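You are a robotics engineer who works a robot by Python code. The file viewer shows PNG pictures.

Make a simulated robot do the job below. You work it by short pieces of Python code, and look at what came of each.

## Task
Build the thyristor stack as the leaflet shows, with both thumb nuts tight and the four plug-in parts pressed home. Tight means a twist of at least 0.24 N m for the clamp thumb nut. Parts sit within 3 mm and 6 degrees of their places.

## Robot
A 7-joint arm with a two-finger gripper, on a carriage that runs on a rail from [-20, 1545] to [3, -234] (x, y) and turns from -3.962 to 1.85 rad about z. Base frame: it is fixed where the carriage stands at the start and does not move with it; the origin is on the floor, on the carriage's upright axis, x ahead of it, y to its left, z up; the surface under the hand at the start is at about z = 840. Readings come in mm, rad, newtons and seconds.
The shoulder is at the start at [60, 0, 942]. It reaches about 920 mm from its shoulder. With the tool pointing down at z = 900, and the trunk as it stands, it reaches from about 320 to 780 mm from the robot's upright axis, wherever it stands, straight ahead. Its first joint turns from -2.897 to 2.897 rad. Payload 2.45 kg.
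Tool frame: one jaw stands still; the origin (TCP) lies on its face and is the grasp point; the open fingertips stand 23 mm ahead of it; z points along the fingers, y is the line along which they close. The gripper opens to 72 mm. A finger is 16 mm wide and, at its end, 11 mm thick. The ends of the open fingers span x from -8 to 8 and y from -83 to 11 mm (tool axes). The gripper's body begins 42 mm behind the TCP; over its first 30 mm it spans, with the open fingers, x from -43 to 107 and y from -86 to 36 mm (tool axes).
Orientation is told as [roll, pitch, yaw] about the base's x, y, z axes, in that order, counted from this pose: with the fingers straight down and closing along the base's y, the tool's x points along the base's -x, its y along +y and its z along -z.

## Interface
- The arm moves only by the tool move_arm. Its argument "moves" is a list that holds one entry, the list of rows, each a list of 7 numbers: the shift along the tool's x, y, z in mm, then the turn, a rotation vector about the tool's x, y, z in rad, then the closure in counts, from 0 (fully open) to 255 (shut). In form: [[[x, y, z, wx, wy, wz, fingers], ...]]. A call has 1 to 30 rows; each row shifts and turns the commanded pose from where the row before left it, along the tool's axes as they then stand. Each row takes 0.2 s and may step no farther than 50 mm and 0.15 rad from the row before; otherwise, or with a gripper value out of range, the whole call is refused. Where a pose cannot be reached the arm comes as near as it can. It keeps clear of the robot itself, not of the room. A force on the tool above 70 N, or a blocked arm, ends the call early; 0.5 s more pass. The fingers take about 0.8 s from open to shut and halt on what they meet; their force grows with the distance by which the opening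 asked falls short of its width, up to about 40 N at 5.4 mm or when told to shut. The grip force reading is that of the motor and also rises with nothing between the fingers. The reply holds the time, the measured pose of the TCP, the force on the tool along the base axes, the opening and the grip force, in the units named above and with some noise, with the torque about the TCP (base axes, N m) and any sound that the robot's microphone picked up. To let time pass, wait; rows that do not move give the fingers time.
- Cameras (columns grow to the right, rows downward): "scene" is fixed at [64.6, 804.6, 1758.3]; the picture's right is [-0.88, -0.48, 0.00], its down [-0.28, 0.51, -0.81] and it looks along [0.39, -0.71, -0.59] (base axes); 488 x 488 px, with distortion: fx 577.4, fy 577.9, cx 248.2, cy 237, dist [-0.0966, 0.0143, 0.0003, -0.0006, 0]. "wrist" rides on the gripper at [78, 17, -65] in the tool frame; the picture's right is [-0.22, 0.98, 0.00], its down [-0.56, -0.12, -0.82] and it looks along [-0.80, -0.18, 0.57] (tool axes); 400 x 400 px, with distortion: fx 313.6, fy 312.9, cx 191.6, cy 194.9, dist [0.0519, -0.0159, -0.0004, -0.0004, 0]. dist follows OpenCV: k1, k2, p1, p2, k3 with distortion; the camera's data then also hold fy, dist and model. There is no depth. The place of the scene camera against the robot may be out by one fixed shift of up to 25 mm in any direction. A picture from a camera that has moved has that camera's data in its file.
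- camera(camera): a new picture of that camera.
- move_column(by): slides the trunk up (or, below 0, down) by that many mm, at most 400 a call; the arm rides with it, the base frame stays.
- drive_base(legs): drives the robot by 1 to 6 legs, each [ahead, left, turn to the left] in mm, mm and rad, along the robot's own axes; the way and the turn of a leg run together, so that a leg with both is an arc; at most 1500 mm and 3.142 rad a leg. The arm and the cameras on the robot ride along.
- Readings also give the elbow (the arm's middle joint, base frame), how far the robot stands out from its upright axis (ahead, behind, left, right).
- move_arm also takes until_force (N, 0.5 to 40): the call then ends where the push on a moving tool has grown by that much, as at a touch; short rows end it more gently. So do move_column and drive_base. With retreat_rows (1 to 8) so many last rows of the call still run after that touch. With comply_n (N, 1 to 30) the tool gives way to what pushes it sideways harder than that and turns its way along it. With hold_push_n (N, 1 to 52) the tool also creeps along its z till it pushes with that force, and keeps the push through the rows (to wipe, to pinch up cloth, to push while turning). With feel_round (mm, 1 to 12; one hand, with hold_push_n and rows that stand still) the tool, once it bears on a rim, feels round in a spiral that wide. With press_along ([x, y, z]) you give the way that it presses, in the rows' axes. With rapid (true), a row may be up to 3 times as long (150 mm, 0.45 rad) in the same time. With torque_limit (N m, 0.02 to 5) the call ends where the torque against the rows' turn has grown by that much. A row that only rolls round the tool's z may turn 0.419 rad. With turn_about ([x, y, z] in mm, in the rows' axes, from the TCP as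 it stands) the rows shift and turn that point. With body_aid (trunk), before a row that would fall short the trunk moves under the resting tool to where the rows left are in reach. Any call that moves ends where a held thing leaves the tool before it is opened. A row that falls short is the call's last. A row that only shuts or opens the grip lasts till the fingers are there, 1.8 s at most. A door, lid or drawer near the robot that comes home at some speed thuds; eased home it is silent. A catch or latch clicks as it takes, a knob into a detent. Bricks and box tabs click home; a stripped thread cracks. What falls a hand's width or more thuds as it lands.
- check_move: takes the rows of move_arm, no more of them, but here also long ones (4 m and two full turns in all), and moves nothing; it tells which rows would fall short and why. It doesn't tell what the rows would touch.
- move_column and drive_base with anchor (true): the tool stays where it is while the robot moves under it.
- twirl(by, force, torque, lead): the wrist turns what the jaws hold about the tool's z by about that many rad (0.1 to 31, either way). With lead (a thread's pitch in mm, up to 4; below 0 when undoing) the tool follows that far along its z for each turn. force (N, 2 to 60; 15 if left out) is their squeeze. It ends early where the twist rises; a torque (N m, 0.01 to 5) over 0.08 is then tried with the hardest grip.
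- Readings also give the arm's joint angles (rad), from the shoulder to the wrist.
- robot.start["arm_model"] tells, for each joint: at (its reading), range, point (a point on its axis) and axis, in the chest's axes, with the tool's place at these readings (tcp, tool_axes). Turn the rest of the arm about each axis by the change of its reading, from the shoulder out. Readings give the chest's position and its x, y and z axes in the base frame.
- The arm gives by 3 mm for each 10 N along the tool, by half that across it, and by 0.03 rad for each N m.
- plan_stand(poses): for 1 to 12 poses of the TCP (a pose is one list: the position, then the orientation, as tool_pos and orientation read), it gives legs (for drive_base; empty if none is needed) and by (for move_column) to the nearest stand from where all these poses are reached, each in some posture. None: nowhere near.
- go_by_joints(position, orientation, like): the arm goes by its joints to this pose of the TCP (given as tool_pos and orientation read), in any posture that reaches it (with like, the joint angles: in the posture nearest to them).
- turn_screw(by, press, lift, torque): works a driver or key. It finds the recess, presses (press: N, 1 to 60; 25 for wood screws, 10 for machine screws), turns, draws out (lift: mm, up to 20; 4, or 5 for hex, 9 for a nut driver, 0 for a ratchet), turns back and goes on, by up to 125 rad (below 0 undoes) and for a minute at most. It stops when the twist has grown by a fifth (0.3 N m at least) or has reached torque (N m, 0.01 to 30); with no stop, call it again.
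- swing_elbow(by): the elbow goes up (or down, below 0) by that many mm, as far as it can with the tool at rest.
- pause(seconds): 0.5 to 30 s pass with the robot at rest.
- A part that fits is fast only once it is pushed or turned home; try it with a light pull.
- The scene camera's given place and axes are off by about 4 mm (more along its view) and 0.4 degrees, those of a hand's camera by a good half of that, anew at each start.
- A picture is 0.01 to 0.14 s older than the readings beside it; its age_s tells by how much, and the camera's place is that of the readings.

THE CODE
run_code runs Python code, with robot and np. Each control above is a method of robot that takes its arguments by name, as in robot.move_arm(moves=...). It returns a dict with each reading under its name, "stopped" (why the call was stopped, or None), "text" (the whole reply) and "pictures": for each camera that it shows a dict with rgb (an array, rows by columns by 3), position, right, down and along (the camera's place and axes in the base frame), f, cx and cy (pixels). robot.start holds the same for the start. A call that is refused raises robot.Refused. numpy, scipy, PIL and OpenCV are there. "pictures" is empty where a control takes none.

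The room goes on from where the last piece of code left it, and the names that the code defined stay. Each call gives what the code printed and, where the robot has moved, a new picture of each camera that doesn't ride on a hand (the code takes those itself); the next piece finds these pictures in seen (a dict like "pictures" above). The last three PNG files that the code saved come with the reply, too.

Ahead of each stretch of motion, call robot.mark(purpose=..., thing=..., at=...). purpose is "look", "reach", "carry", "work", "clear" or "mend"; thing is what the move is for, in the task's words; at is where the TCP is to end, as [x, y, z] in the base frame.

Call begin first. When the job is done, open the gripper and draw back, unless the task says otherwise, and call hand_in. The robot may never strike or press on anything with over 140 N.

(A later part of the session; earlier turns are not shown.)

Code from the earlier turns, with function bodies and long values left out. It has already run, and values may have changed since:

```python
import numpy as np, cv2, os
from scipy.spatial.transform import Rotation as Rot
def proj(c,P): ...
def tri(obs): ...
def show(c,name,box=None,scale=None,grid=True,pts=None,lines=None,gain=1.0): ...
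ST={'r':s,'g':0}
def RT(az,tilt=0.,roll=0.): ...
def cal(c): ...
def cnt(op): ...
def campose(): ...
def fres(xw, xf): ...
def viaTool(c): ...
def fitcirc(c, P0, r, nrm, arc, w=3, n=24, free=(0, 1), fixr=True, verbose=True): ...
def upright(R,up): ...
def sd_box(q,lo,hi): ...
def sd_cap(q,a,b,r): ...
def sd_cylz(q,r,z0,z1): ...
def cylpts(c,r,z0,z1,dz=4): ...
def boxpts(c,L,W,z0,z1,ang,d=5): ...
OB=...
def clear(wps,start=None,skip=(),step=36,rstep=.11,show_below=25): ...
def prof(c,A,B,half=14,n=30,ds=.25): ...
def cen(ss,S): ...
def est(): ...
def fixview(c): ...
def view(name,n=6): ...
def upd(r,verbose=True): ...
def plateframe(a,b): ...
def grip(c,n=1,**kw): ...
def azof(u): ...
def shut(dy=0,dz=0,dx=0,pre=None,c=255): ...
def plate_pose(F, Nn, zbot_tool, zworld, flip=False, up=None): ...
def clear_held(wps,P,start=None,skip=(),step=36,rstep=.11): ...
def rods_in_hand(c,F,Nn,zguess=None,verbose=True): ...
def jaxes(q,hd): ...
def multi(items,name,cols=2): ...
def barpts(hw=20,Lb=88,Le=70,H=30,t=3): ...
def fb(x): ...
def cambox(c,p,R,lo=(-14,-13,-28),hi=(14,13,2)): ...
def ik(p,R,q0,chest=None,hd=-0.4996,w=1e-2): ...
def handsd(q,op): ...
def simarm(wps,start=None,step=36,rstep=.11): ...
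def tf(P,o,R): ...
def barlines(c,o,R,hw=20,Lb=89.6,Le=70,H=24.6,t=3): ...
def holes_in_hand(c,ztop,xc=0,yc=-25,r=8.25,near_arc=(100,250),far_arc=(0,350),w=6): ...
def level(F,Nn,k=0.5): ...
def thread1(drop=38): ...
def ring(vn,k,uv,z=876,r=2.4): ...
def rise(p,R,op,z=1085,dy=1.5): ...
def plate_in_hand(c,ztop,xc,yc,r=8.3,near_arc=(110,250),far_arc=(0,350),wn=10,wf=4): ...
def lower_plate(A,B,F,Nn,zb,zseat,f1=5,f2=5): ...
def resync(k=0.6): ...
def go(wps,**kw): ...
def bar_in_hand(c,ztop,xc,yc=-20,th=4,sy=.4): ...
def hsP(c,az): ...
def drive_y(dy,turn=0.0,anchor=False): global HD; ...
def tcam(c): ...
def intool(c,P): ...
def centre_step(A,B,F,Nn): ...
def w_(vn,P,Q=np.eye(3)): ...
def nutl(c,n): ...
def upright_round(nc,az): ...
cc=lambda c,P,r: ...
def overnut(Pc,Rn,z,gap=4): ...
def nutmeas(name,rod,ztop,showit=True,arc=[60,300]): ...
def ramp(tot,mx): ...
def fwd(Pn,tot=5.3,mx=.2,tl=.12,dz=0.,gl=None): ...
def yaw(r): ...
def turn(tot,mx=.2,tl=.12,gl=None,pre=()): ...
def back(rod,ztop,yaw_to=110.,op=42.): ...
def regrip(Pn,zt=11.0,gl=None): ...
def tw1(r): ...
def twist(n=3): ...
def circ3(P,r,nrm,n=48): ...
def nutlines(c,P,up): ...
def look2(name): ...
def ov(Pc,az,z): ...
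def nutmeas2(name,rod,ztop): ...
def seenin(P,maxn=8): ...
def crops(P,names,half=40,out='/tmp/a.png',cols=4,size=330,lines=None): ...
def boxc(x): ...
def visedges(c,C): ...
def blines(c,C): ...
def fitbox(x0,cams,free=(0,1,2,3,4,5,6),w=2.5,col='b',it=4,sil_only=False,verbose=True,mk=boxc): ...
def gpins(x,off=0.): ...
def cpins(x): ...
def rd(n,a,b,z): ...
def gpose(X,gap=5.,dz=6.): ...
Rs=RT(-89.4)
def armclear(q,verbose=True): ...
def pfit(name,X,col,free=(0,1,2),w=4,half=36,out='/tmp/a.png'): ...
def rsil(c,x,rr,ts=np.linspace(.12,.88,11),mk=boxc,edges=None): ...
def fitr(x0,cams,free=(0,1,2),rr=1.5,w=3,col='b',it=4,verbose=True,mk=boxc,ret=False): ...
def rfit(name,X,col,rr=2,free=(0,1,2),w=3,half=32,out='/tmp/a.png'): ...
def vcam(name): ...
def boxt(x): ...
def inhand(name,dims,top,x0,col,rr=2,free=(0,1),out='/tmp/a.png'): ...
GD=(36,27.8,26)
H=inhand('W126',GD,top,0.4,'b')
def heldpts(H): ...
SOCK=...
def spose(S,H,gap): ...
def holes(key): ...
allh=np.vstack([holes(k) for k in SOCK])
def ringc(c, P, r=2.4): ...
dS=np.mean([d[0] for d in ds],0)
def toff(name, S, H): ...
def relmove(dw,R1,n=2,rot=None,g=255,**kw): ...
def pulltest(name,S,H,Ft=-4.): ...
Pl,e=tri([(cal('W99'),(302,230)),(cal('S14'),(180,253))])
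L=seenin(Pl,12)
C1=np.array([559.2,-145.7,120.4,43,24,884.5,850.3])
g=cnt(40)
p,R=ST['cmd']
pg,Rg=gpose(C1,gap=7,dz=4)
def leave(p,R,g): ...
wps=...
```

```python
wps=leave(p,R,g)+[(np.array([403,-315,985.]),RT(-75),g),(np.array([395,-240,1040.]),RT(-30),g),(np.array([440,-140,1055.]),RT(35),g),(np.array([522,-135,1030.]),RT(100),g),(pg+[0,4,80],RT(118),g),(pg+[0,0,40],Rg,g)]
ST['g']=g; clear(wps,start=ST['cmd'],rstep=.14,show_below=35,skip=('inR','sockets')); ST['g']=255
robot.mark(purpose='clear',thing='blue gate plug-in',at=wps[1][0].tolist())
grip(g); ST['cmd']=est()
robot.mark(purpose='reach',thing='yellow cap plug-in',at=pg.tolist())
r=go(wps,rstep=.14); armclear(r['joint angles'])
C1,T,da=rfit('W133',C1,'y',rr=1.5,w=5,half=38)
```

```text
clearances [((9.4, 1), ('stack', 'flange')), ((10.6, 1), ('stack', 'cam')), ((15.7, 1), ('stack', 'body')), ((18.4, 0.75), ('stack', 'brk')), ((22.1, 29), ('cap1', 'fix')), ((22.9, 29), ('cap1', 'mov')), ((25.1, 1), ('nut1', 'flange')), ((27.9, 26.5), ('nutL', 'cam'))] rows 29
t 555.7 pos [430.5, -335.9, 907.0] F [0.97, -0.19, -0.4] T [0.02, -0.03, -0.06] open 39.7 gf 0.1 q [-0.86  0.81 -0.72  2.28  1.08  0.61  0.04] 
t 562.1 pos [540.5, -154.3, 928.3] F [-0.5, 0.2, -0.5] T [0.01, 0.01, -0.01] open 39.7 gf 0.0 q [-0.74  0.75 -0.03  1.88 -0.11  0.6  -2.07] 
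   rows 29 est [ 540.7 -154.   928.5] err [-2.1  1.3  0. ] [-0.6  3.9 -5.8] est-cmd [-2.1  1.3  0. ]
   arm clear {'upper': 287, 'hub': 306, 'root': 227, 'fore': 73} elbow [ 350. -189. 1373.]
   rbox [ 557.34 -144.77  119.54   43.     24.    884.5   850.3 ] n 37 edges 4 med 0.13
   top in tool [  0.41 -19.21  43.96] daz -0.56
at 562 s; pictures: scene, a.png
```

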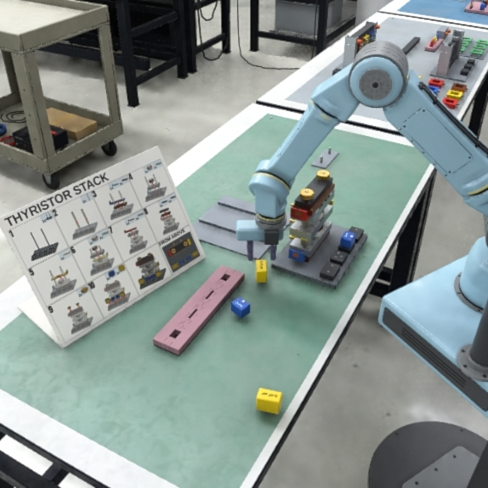

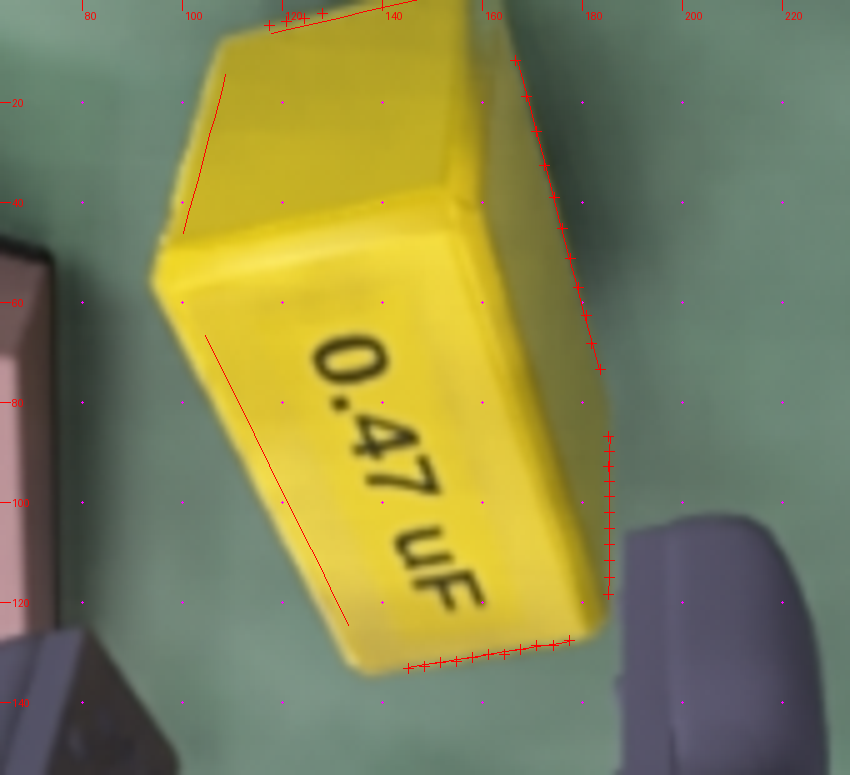

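```python
X=fitr([558.3,-144.3,120,44,26,884.5,850.2],[cal(n) for n in ['W133','W55','W116','W119','S14']],free=range(7),rr=2,col='y',w=4)
X2=fitr([367.3,181.6,14,44,26,884.5,850.2],[cal(n) for n in ['W57','W58','S14']],free=range(7),rr=2,col='y',w=5)
X3=fitr([558.3,-144.3,120,44,26,884.5,850.2],[cal('W133')],free=(0,1,2,3,4),rr=2,col='y',w=4)
multi([(cal('W133'),(80,0,200,145),6,dict(lines=list(rsil(cal('W133'),X,2).values()))),(cal('W57'),(225,30,385,180),5,dict(lines=list(rsil(cal('W57'),X2,2).values())))],'/tmp/a.png')
```

```text
rbox [ 558.46 -145.74  120.07   42.45   25.31  886.78  850.08] n 174 edges 17 med 0.31
   rbox [367.25 181.48  14.33  44.33  22.92 885.38 848.36] n 137 edges 14 med 0.3
   rbox [ 558.15 -143.99  119.58   43.1    26.23  884.5   850.2 ] n 55 edges 5 med 0.12
at 562 s; pictures: a.png
```

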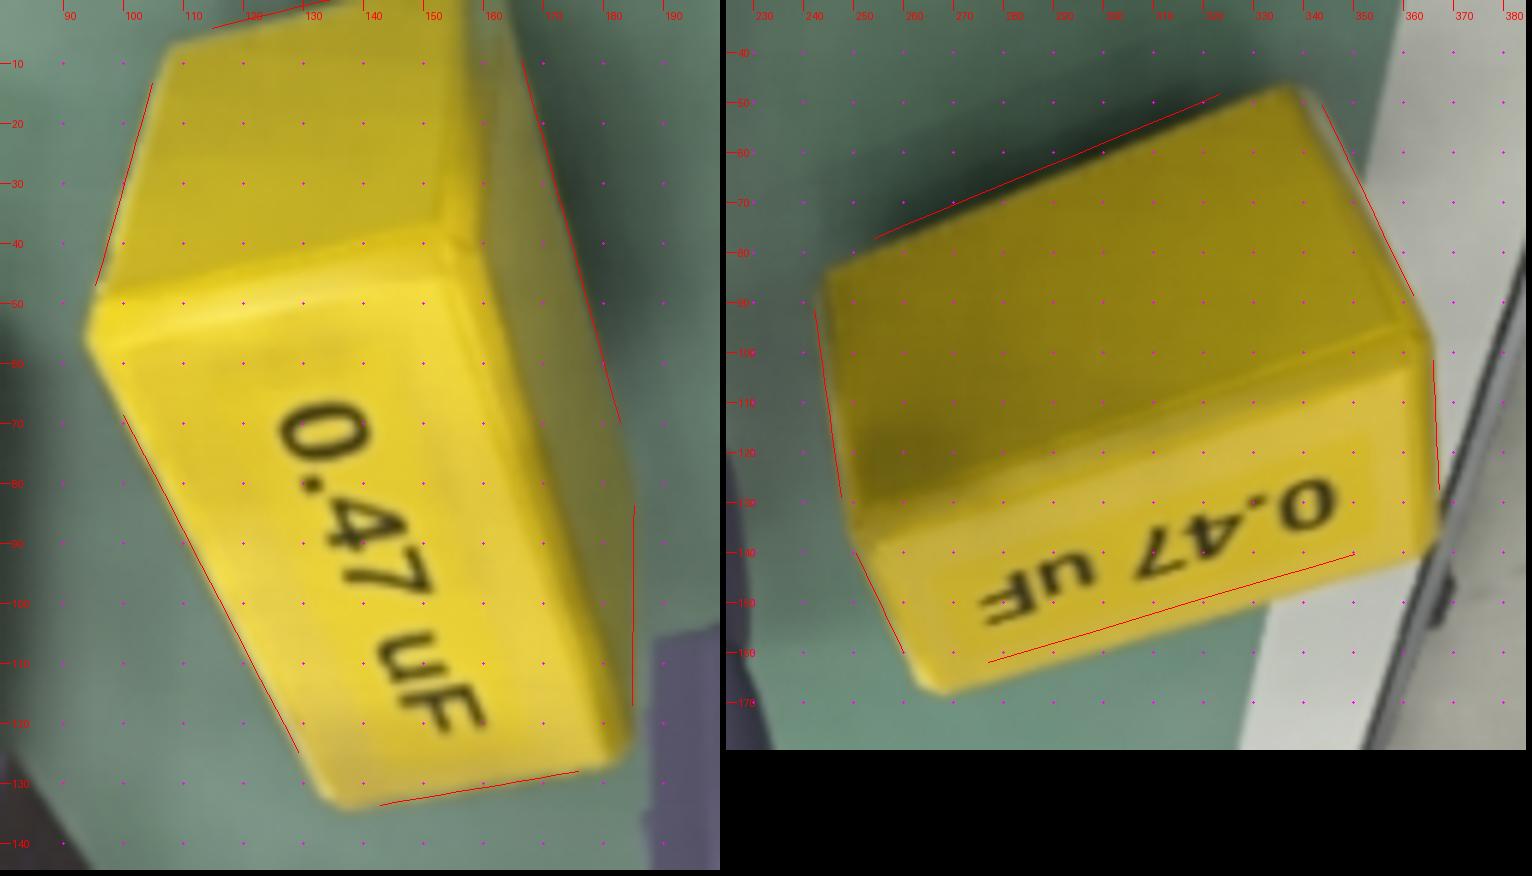

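```python
C1=np.array([558.4,-144.9,119.8,43,26,885.6,850.1]); ST['cmd']=est(); pg,Rg=gpose(C1,gap=6.7,dz=3.5)
r=go([(pg+[0,0,22],Rg),(pg,Rg)],step=16); armclear(r['joint angles'])
Y,T,da=rfit('W134',C1,'y',rr=2,w=4,half=38)
X=fitr(C1,[cal(n) for n in ['W133','W134']],free=range(6),rr=2,col='y',w=4)
X=fitr(C1,[cal(n) for n in ['W134']],free=range(6),rr=2,col='y',w=4)
```

```text
t 563.2 pos [542.2, -154.8, 889.3] F [-1.1, 0.7, -0.1] T [0.0, -0.01, -0.01] open 39.7 gf 0.2 q [-0.74  0.83 -0.04  1.87 -0.07  0.52 -2.07] 
   rows 4 est [ 542.4 -154.9  888.8] err [ 1.1 -0.2 -0.3] [-0.1  4.3  4.2] est-cmd [ 1.1 -0.2 -0.3]
   arm clear {'upper': 262, 'hub': 274, 'root': 194, 'fore': 43} elbow [ 372. -184. 1346.]
   rbox [ 558.25 -145.23  119.92   43.     26.    885.6   850.1 ] n 44 edges 4 med 0.11
   top in tool [ -0.41 -18.58   3.1 ] daz -0.15
   rbox [ 558.36 -145.11  119.95   43.01   25.66  885.67  850.1 ] n 102 edges 10 med 0.15
   rbox [ 546.99 -151.76  119.92   42.98   51.98  885.68  850.1 ] n 38 edges 4 med 0.08
at 563 s; pictures: scene, a.png
```

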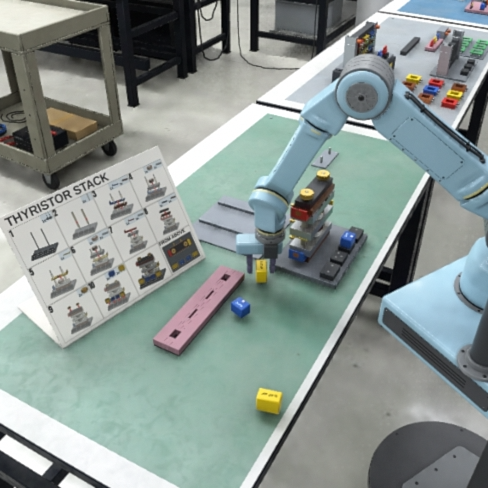

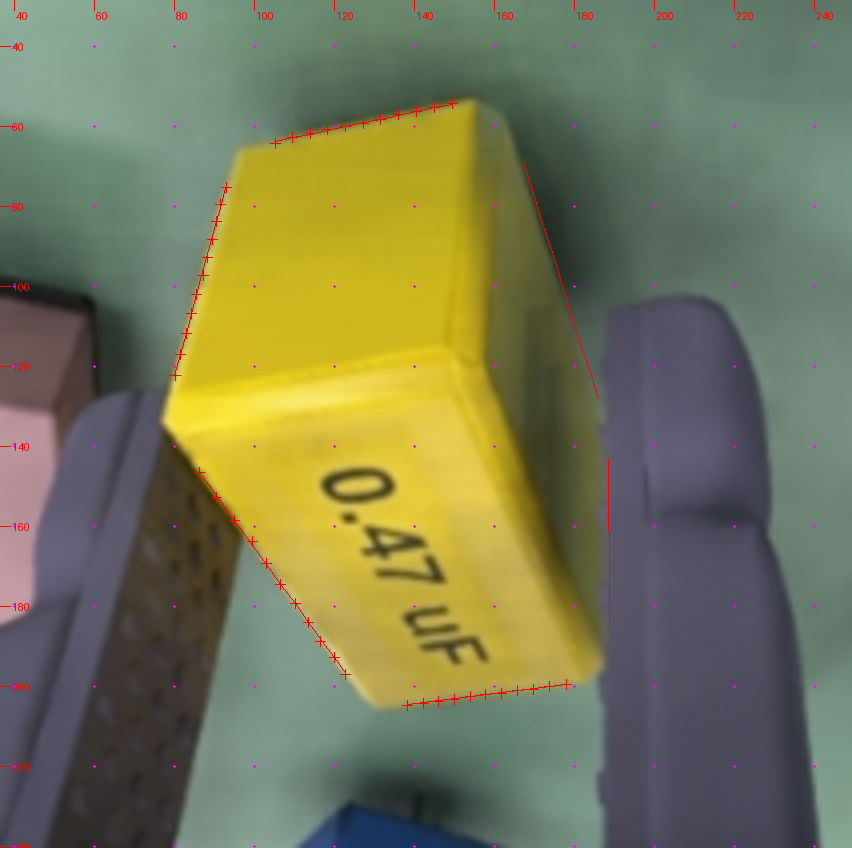

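```python
r=shut(dy=-4.6,pre=cnt(34))
CD=(43,25.8,35.6)
p1,R1=campose(); top=p1[2]-885.7; print('top',top)
H=inhand('W135',CD,top,0.4,'y')
fitr(H,[vcam('W135')],free=(0,1,2,7),rr=2,mk=boxt,col='y');
OB.pop('cap1',None)
HELD=heldpts(H); ST['cmd']=est(); p,R=ST['cmd']; ph=spose(SOCK['cR'],H,32); print(ph)
wps=[(p+[0,1,25],R),(p+[-8,14,130],RT(114)),(np.array([470,-135,1075.]),RT(62)),(np.array([400,-215,1070.]),RT(0)),(np.array([385,-320,1040.]),RT(-55)),(ph+[-22,8,55],RT(-85)),(ph,Rs)]
clear(wps,start=ST['cmd'],rstep=.14,show_below=35); clear_held(wps,HELD,rstep=.14); simarm(wps,rstep=.14); go(wps,rstep=.14,dry=True)
clear([(spose(SOCK['cR'],H,0),Rs)],start=(ph,Rs),show_below=35)
```

```text
t 564.0 pos [546.8, -153.2, 889.1] F [0.0, 0.4, -0.2] T [0.0, -0.02, 0.01] open 24.7 gf 40.3 q [-0.74  0.84 -0.04  1.85 -0.07  0.53 -2.07] 
top 2.873067315007802
   rbox [  0.65 -12.34   0.    43.    25.8   -2.87 -38.47   0.  ] n 44 edges 5 med 0.11
   rbox [  0.65 -12.25   0.4   43.    25.8   -2.87 -38.47   0.04] n 44 edges 5 med 0.18
[ 430.532 -392.775  945.873]
  clearances [((15.1, 32), ('stack', 'cam')), ((17.9, 32), ('stack', 'flange')), ((18.3, 32), ('stack', 'body')), ((25.0, 32), ('stack', 'brk')), ((30.9, 32), ('nut1', 'flange')), ((31.1, 0.25), ('base', 'fix')), ((32.7, 32), ('stack', 'fix')), ((34.6, 32), ('nut1', 'body'))] rows 32
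  held clearances {'base': (23.4, 0.3), 'sockets': (20.4, 32), 'inR': (18.8, 32)} rows 32
   sim q [-0.74  0.72 -0.75  2.22  0.8   0.67  0.12] err 0.0 min arm clear 59
   arm clear {'upper': 295, 'hub': 311, 'root': 237, 'fore': 67} elbow [ 342. -217. 1388.]
32 every row is in reach
  clearances [((11.1, 1), ('stack', 'cam')), ((13.2, 1), ('stack', 'flange')), ((13.9, 1), ('sockets', 'fix')), ((13.9, 1), ('sockets', 'mov')), ((18.3, 0.25), ('stack', 'body')), ((19.5, 1), ('stack', 'brk')), ((30.9, 1), ('inR', 'fix')), ((30.9, 1), ('inR', 'mov'))] rows 1
at 564 s; pictures: scene, a.png
```

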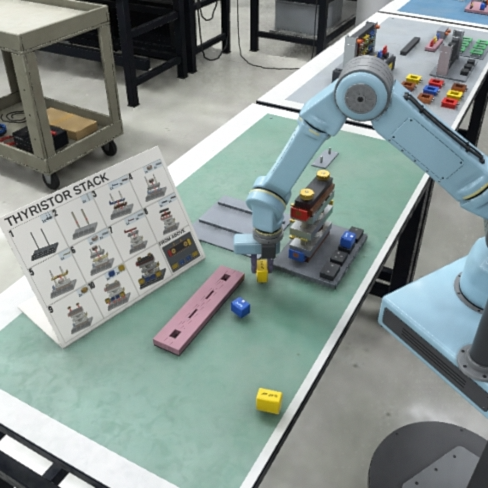

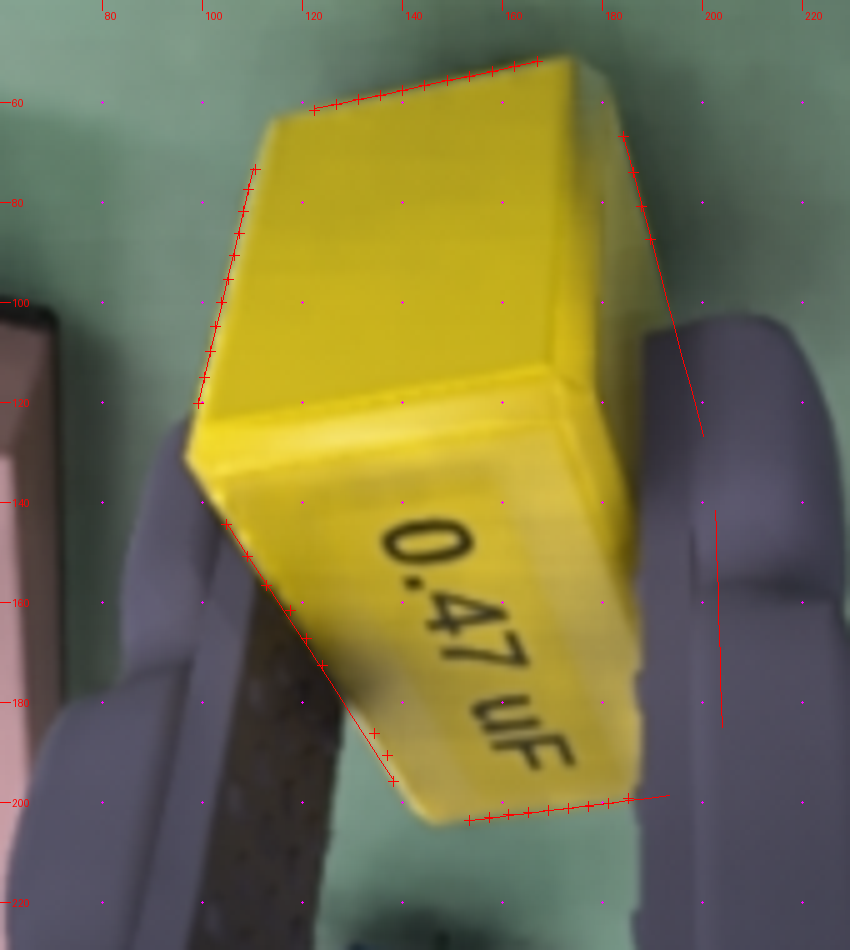

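```python
wps=[(p+[0,1,25],RT(119)),(p+[-8,14,130],RT(108)),(np.array([470,-135,1075.]),RT(60)),(np.array([400,-215,1070.]),RT(0)),(np.array([385,-320,1040.]),RT(-52)),(ph+[-22,8,55],RT(-82)),(ph,Rs)]
clear(wps,start=ST['cmd'],rstep=.143,step=42,show_below=30); clear_held(wps,HELD,rstep=.143,step=42)
robot.mark(purpose='carry',thing='yellow cap plug-in',at=spose(SOCK['cR'],H,0).tolist())
r=go(wps,rstep=.143,step=42); armclear(r['joint angles'])
view('W136'); c=cal('W136')
hs=holes('cR'); print(proj(c,hs)); ds=[ringc(c,h) for h in hs]; print(ds)
show(c,'/tmp/a.png',(60,0,260,220),5,pts=proj(c,allh),gain=1.5)
```

```text
clearances [((15.1, 29), ('stack', 'cam')), ((17.9, 29), ('stack', 'flange')), ((18.3, 29), ('stack', 'body')), ((25.0, 29), ('stack', 'brk'))] rows 29
  held clearances {'base': (23.4, 0.3), 'sockets': (20.4, 29), 'inR': (18.8, 29)} rows 29
t 570.3 pos [429.9, -395.5, 945.1] F [0.3, 0.6, -1.3] T [0.02, 0.01, -0.04] open 24.7 gf 40.2 q [-0.75  0.73 -0.77  2.23  0.83  0.68  0.09] 
   rows 29 est [ 429.7 -395.   945.6] err [-0.8 -2.2 -0.2] [ 1.8 -0.7 -1. ] est-cmd [-0.8 -2.2 -0.2]
   arm clear {'upper': 293, 'hub': 308, 'root': 236, 'fore': 68} elbow [ 345. -215. 1386.]
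[[157.22   24.579]
 [173.609  77.569]]
[(array([-0.016,  0.07 ,  0.   ]), np.float64(90.88434726535235)), (array([ 3.589, -1.514,  0.   ]), np.float64(8.282559982881999))]
at 570 s; pictures: scene, a.png
```

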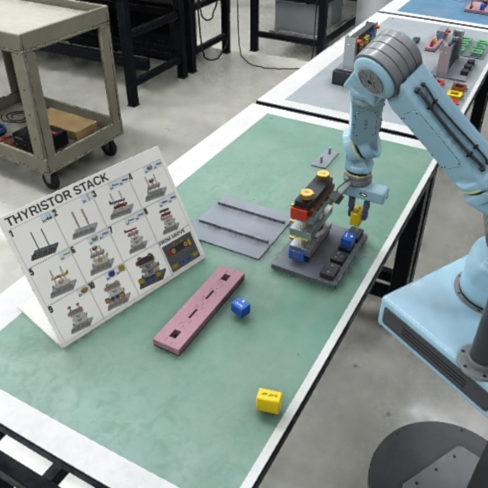

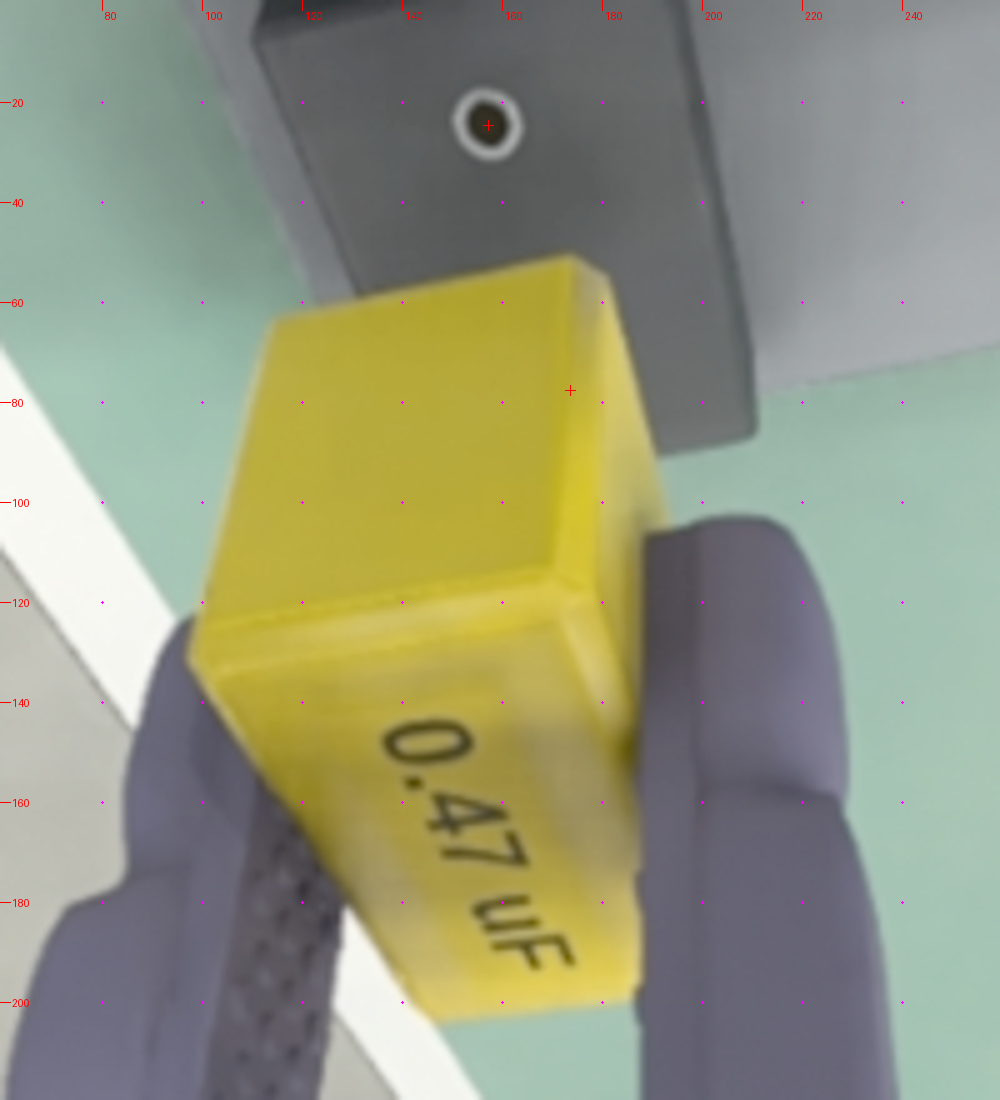

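```python
dS=ds[0][0]
o,R1=toff('W136',SOCK['cR']+dS,H); print('offset',o)
r=relmove(np.r_[o[:2]*.7,o[2]+14],R1,n=3,rot=Rot.from_matrix(R1.T@Rs).as_rotvec()*.6)
view('W137'); o,R1=toff('W137',SOCK['cR']+dS,H); print('offset',o, 'rot',Rot.from_matrix(Rs@R1.T).as_rotvec())
c=cal('W137'); print(ringc(c,hs[0]+dS)); show(c,'/tmp/a.png',(80,0,230,130),7,lines=[proj(c,circ3(hs[0]+dS,2.4,[0,0,1]))],gain=1.5)
```

```text
offset [  0.765   2.237 -31.747]
t 571.2 pos [428.6, -390.3, 926.3] F [0.4, -0.5, -0.6] T [-0.02, -0.01, 0.0] open 24.7 gf 39.8 q [-0.72  0.76 -0.72  2.23  0.91  0.64  0.05] 
offset [  1.539  -1.667 -13.217] rot [-0.003  0.001  0.001]
(array([-0.471,  1.139,  0.   ]), np.float64(15.016653310727992))
at 571 s; pictures: scene, a.png
```

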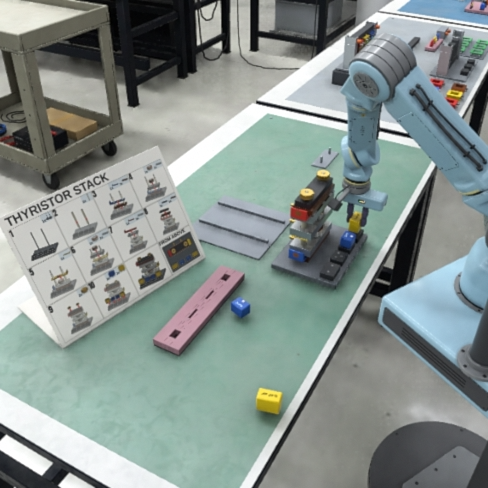

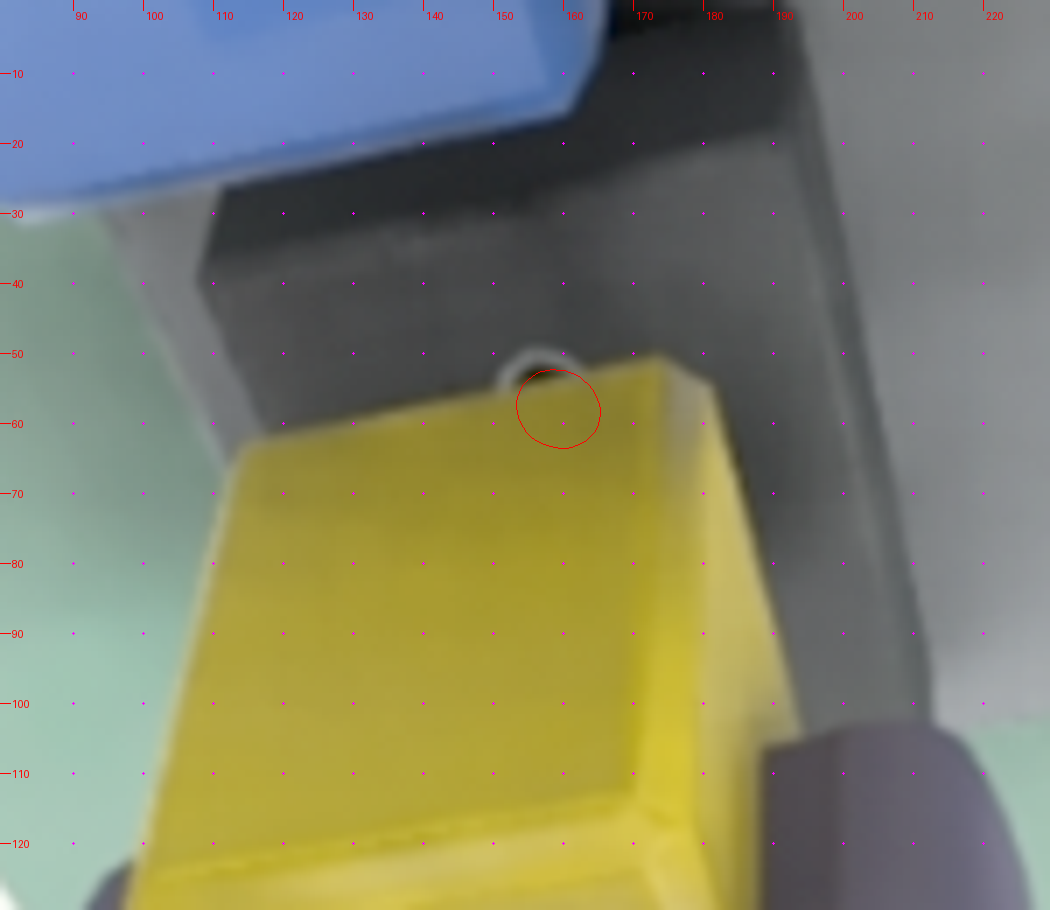

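```python
def enter(name,key,dxy,R1,n=8):
    d0=R1.T@np.array([dxy[0],dxy[1],-0.8])
    rows=[[*map(float,d0),0.,0.,0.,255]]+[[0.,0.,2.,0.,0.,0.,255]]*n
    r=upd(robot.move_arm(moves=[rows],until_force=6)); ST['cmd']=est()
    view(name); o,R1=toff(name,SOCK[key]+dS,H); print('offset',o)
    show(cal(name),'/tmp/a.png',(70,0,250,200),5,gain=1.5); return r,o
r,o=enter('W138','cR',(1.0,-0.7),R1)
```

```text
t 572.9 pos [430.5, -391.9, 921.0] F [-0.5, -1.1, -2.1] T [-0.08, -0.03, 0.02] open 24.7 gf 40.0 q [-0.72  0.78 -0.73  2.23  0.94  0.64  0.02] STOP stopped in row 6: the force on the tool changed by as much as was asked; the commanded pose now lies on the row's line, as far along as the tool got
offset [ 0.282 -0.929 -6.833]
at 573 s; pictures: scene, a.png
```

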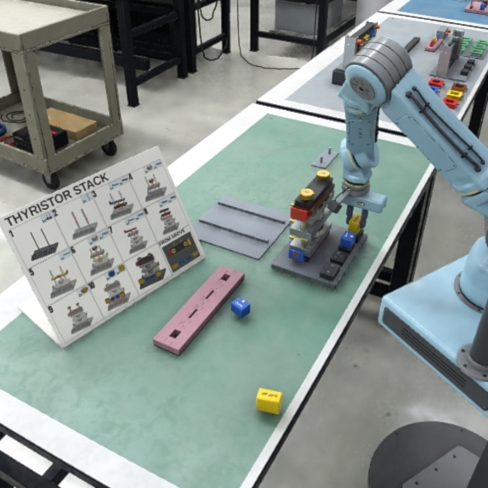

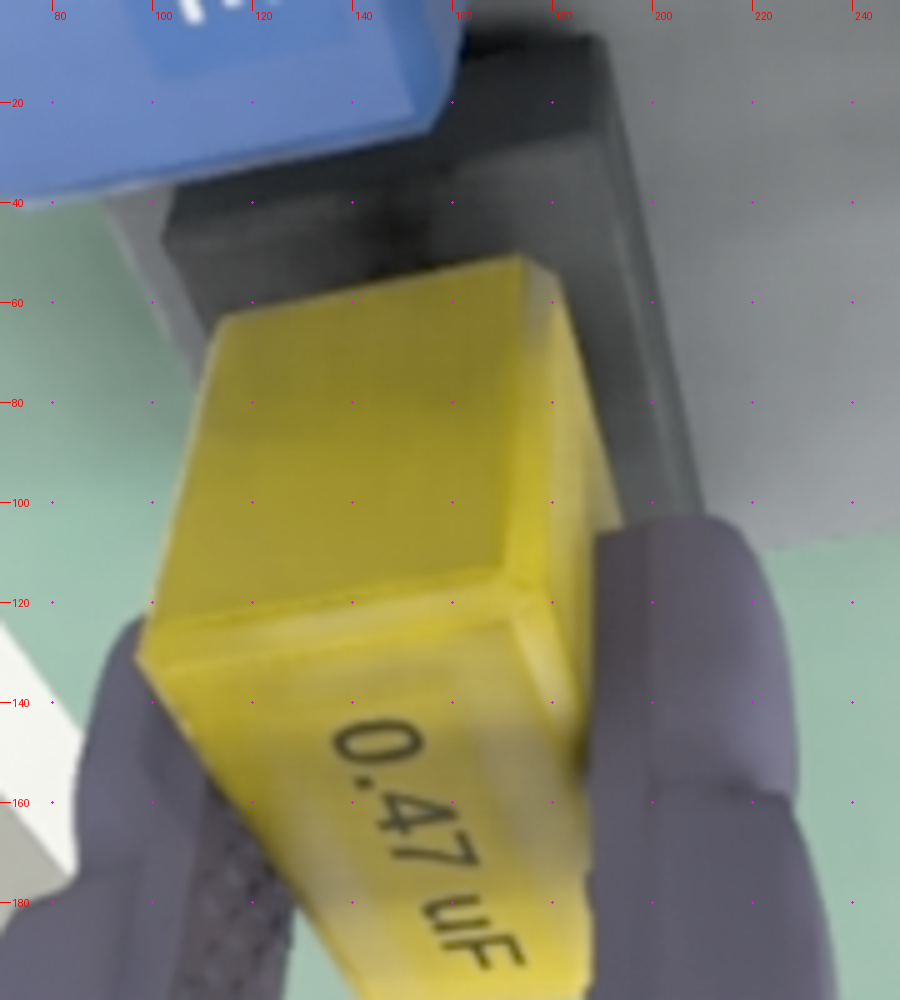

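```python
def press(name,key,thing):
    robot.mark(purpose='work',thing=thing,at=spose(SOCK[key],H,0).tolist())
    r=upd(robot.move_arm(moves=[[[0.]*6+[255]]*6],hold_push_n=25)); ST['cmd']=est()
    view(name); o,R1=toff(name,SOCK[key]+dS,H); print('offset',o,'heard',r.get('heard'))
    if o[2]>-1.0:
        pulltest(name+'p',SOCK[key]+dS,H)
        multi([(cal(name),(80,10,220,130),5,dict(gain=1.5)),(cal(name+'p'),(80,10,220,130),5,dict(gain=1.5))],'/tmp/a.png')
    else: show(cal(name),'/tmp/a.png',(70,0,250,200),5,gain=1.5)
press('W139','cR','yellow cap plug-in')
```

```text
t 574.3 pos [430.6, -391.4, 913.8] F [-0.55, -2.39, 13.3] T [-0.05, 0.31, 0.08] open 24.7 gf 39.7 q [-0.71  0.8  -0.71  2.22  0.96  0.63  0.01] 
   extra {'heard': 'snap'}
offset [ 0.178 -0.655  0.432] heard snap
t 575.0 pos [430.6, -391.4, 913.8] F [-1.0, -3.2, 1.5] T [-0.09, 0.15, 0.06] open 24.7 gf 39.3 q [-0.71  0.8  -0.71  2.23  0.96  0.62  0.01] 
t 575.7 pos [430.6, -391.4, 913.8] F [-1.13, -3.63, -0.68] T [-0.11, 0.11, 0.04] open 24.7 gf 39.8 q [-0.71  0.8  -0.7   2.23  0.97  0.62  0.01] 
   pull 24.2 1.5 [-1.13, -3.63, -0.68] offset [ 0.134 -0.641  0.452]
at 576 s; pictures: scene, a.png
```

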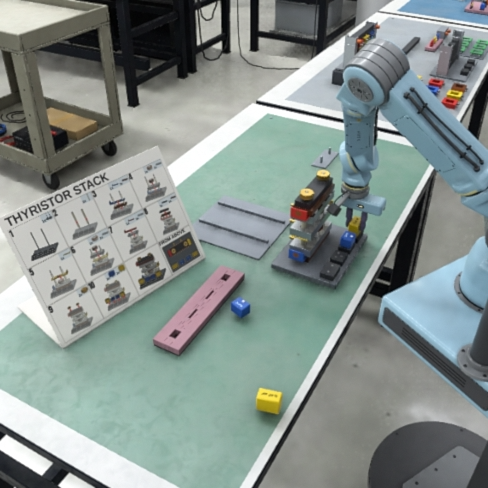

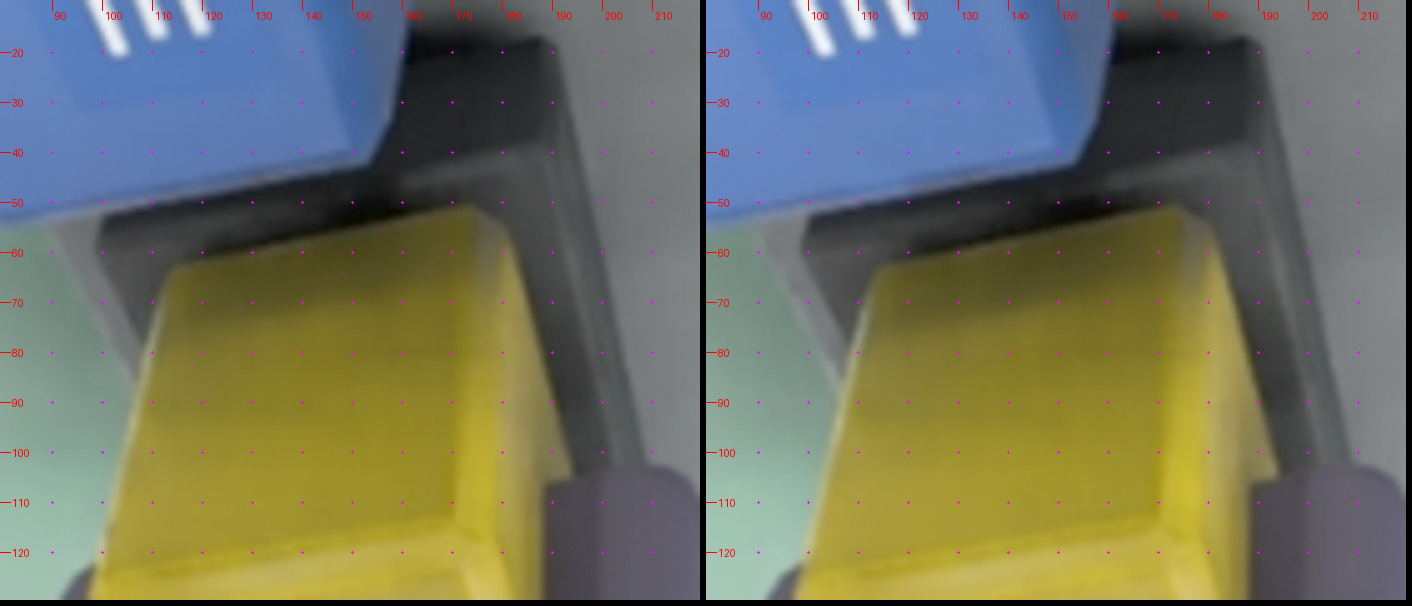

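```python
r=upd(robot.move_arm(moves=[[[0.,0.,-1.1,0.,0.,0.,255],[0.]*6+[255],[0.]*6+[255]]])); ST['cmd']=est()
view('W140'); print(toff('W140',SOCK['cR']+dS,H)[0], r['mean force'])
OB['incR']=boxpts(SOCK['cR'][:2],43,26,875,911.3,90.6,3)
G2=np.array([542.1,-15.6,-18.7,36,27.8,876.1,850.1]); g=cnt(42)
p,R=ST['cmd']; pg,Rg=gpose(G2,gap=7,dz=5.5); print(pg)
wps=leave(p,R,g)+[(np.array([400,-365,965.]),RT(-86),g),(np.array([392,-250,985.]),RT(-70),g),(np.array([440,-90,975.]),RT(-45),g),(pg+[-12,-4,62],RT(-22),g),(pg+[0,0,40],Rg,g)]
ST['g']=g; clear(wps+[(pg,Rg)],start=ST['cmd'],rstep=.13,show_below=35); simarm(wps+[(pg,Rg)],rstep=.13); go(wps,dry=True,rstep=.13); ST['g']=255
```

```text
t 576.4 pos [430.6, -391.4, 913.8] F [-0.81, -3.59, -3.84] T [-0.14, 0.13, 0.01] open 24.7 gf 40.1 q [-0.71  0.8  -0.7   2.23  0.97  0.62  0.01] 
[ 0.133 -0.635  0.464] [-0.81, -3.59, -3.84]
[548.801   4.197 881.6  ]
  clearances [((-0.2, 0.25), ('incR', 'fix')), ((7.2, 17), ('gate2', 'fix')), ((7.4, 17), ('gate2', 'mov')), ((9.7, 0.75), ('stack', 'cam')), ((11.7, 0.5), ('stack', 'flange')), ((14.3, 1), ('incR', 'mov')), ((15.8, 1), ('stack', 'body')), ((17.6, 0.25), ('sockets', 'fix'))] rows 17
   sim q [-1.32  1.   -0.51  1.63  0.48  0.82  0.07] err 0.0 min arm clear 53
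   arm clear {'upper': 300, 'hub': 321, 'root': 273, 'fore': 187} elbow [ 316.  -11. 1292.]
16 every row is in reach
at 576 s; pictures: scene
```

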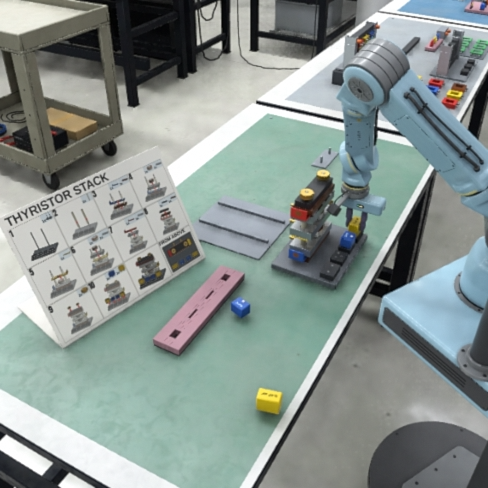

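```python
def leave(p,R,g): return [(p+R[:,1]*2.5+[0,0,2],R,g),(p+R[:,1]*2.5+[0,0,29],R,g)]
robot.mark(purpose='clear',thing='yellow cap plug-in',at=(p+[2.5,0,29]).tolist())
grip(g); ST['cmd']=est(); p,R=ST['cmd']
wps=leave(p,R,g)+[(np.array([400,-365,970.]),RT(-86),g),(np.array([392,-250,985.]),RT(-70),g),(np.array([440,-90,975.]),RT(-45),g),(pg+[-12,-4,62],RT(-22),g),(pg+[0,0,40],Rg,g)]
clear(wps,start=ST['cmd'],rstep=.13,show_below=30)
robot.mark(purpose='reach',thing='blue gate plug-in',at=pg.tolist())
r=go(wps,rstep=.13); armclear(r['joint angles'])
G2,T,da=rfit('W141',G2,'b',rr=2,w=5,half=36)
```

```text
t 577.6 pos [431.1, -391.4, 913.8] F [0.87, -0.18, -0.24] T [0.01, -0.05, -0.01] open 41.4 gf 0.1 q [-0.71  0.8  -0.7   2.23  0.97  0.62  0.01] 
  clearances [((0.5, 0.25), ('incR', 'fix')), ((9.2, 0.75), ('stack', 'cam')), ((11.1, 0.5), ('stack', 'flange')), ((13.7, 1), ('incR', 'mov')), ((15.2, 1), ('stack', 'body')), ((18.3, 0.25), ('sockets', 'fix')), ((18.3, 0.25), ('stack', 'brk')), ((21.1, 0.25), ('sockets', 'mov'))] rows 16
t 581.3 pos [550.3, 5.4, 926.3] F [1.3, 0.4, 0.2] T [-0.02, 0.0, -0.01] open 41.4 gf 0.1 q [-1.33  0.93 -0.54  1.62  0.39  0.9   0.11] 
   rows 16 est [550.6   5.3 926.4] err [1.8 1.1 4.8] [-1.1 -0.4 -8.2] est-cmd [1.8 1.1 4.8]
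   arm clear {'upper': 313, 'hub': 341, 'root': 293, 'fore': 199} elbow [ 304.  -20. 1317.]
   rbox [540.86 -16.84 -17.75  36.    27.8  876.1  850.1 ] n 66 edges 6 med 0.25
   top in tool [  1.93 -24.07  50.29] daz 1.38
at 581 s; pictures: scene, a.png
```

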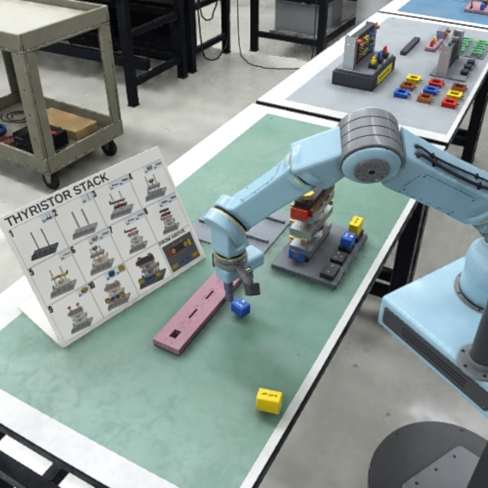

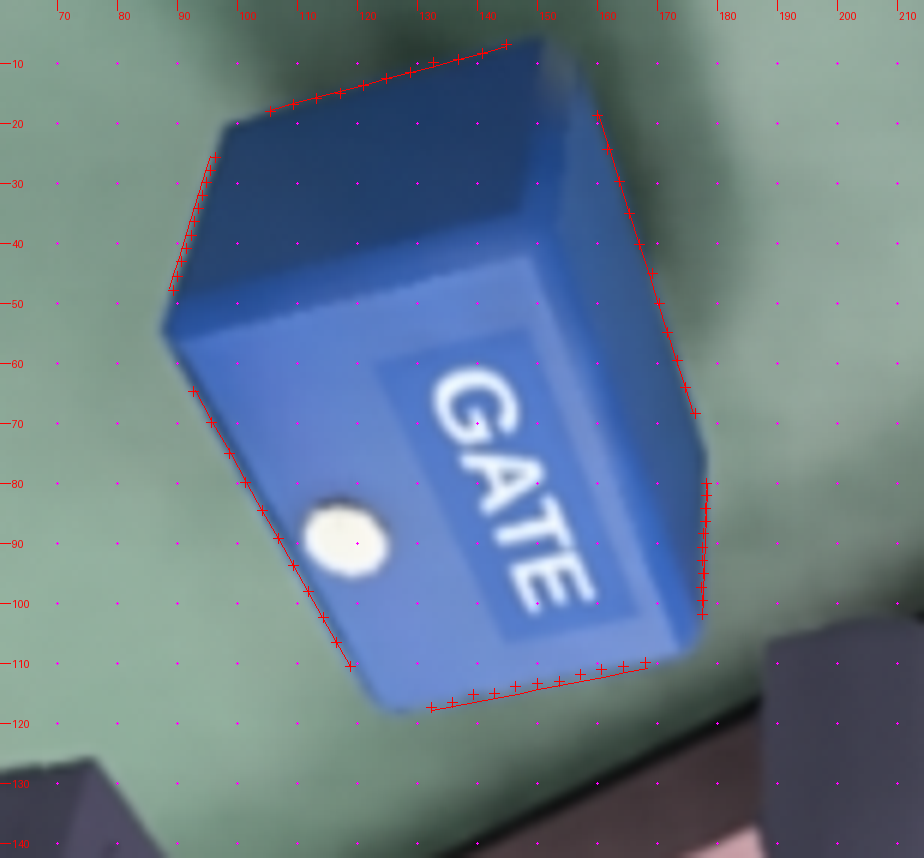

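```python
ST['cmd']=est(); pg,Rg=gpose(G2,gap=7,dz=5.8)
r=go([(pg+[0,0,24],Rg),(pg,Rg)],step=18)
Y,T,da=rfit('W142',G2,'b',rr=2,w=4)
```

```text
t 582.4 pos [546.6, 2.4, 879.3] F [-0.6, -0.3, -0.4] T [-0.02, 0.01, 0.02] open 41.4 gf 0.0 q [-1.3   1.   -0.49  1.63  0.47  0.79  0.07] 
   rows 4 est [547.2   2.1 878.8] err [-0.  -1.  -3.1] [-0.2 -0.7 -1.9] est-cmd [-0.  -1.  -3.1]
   rbox [541.21 -15.93 -16.78  36.    27.8  876.1  850.1 ] n 38 edges 4 med 0.19
   top in tool [  0.2 -19.    2.7] daz 1.08
at 582 s; pictures: scene, a.png
```

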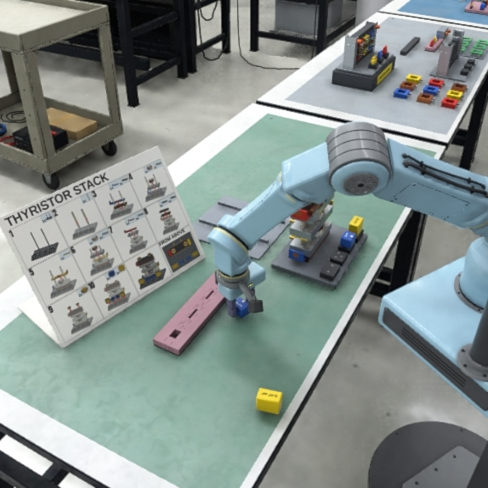

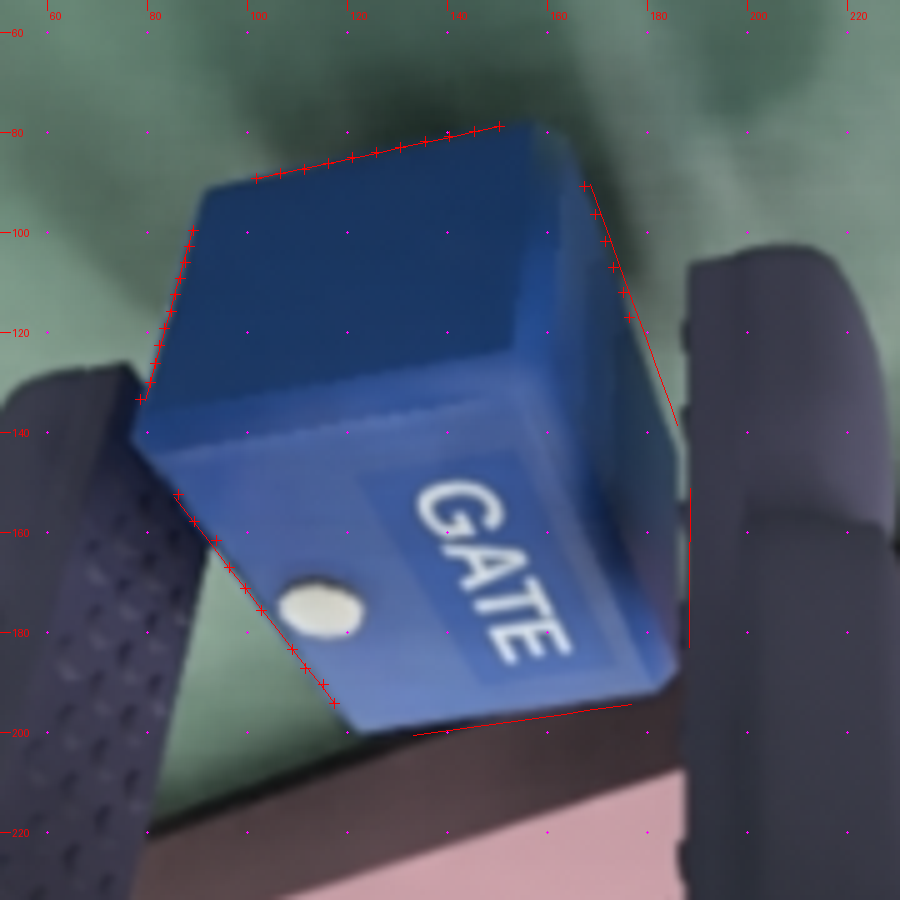

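```python
r=shut(dy=-4.3,dz=-1.5,pre=cnt(35))
p1,R1=campose(); top=p1[2]-876.1; print('top',top)
H=inhand('W143',GD,top,-0.2,'b')
fitr(H,[vcam('W143')],free=(0,1,2,7),rr=2,mk=boxt,col='b');
OB.pop('gate2',None)
HELD=heldpts(H); ST['cmd']=est(); p,R=ST['cmd']; ph=spose(SOCK['gL'],H,30); print(ph)
wps=[(p+[0,0,25],RT(-18.5)),(p+[-30,-22,80],RT(-30)),(np.array([435,-130,975.]),RT(-65)),(ph+[-20,45,28],RT(-86)),(ph,Rs)]
clear(wps,start=ST['cmd'],rstep=.13,show_below=35); clear_held(wps,HELD,rstep=.13); simarm(wps,rstep=.13); go(wps,rstep=.13,dry=True)
clear([(spose(SOCK['gL'],H,0),Rs)],start=(ph,Rs),show_below=35)
```

```text
t 583.1 pos [545.9, -1.8, 880.3] F [0.3, -0.8, -0.2] T [0.0, 0.02, 0.03] open 26.8 gf 38.7 q [-1.3   0.99 -0.49  1.65  0.47  0.78  0.06] 
top 5.025062696348527
   rbox [  0.68 -13.72   0.    36.    27.8   -5.03 -31.03   0.  ] n 41 edges 5 med 0.32
   rbox [  0.69 -13.72   0.08  36.    27.8   -5.03 -31.03   1.09] n 40 edges 5 med 0.24
[ 430.311 -281.68   936.625]
  clearances [((13.4, 13), ('stack', 'flange')), ((17.4, 13), ('stack', 'body')), ((26.0, 13), ('nutL', 'flange')), ((26.1, 13), ('stack', 'cam')), ((29.9, 13), ('stack', 'box')), ((30.1, 13), ('stack', 'brk')), ((30.5, 13), ('inR', 'fix')), ((30.5, 13), ('inR', 'mov'))] rows 13
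  held clearances {'sockets': (18.7, 13), 'inR': (17.9, 13)} rows 13
   sim q [-1.05  0.73 -0.77  2.3   0.94  0.64  0.28] err 0.0 min arm clear 57
   arm clear {'upper': 312, 'hub': 346, 'root': 246, 'fore': 57} elbow [ 319. -131. 1386.]
13 every row is in reach
  clearances [((6.6, 1), ('sockets', 'fix')), ((6.6, 1), ('sockets', 'mov')), ((10.4, 0.5), ('stack', 'flange')), ((17.3, 0.25), ('stack', 'body')), ((24.6, 1), ('base', 'fix')), ((24.6, 1), ('base', 'mov')), ((26.0, 0.25), ('nutL', 'flange')), ((26.1, 0.5), ('stack', 'cam'))] rows 1
at 583 s; pictures: scene, a.png
```

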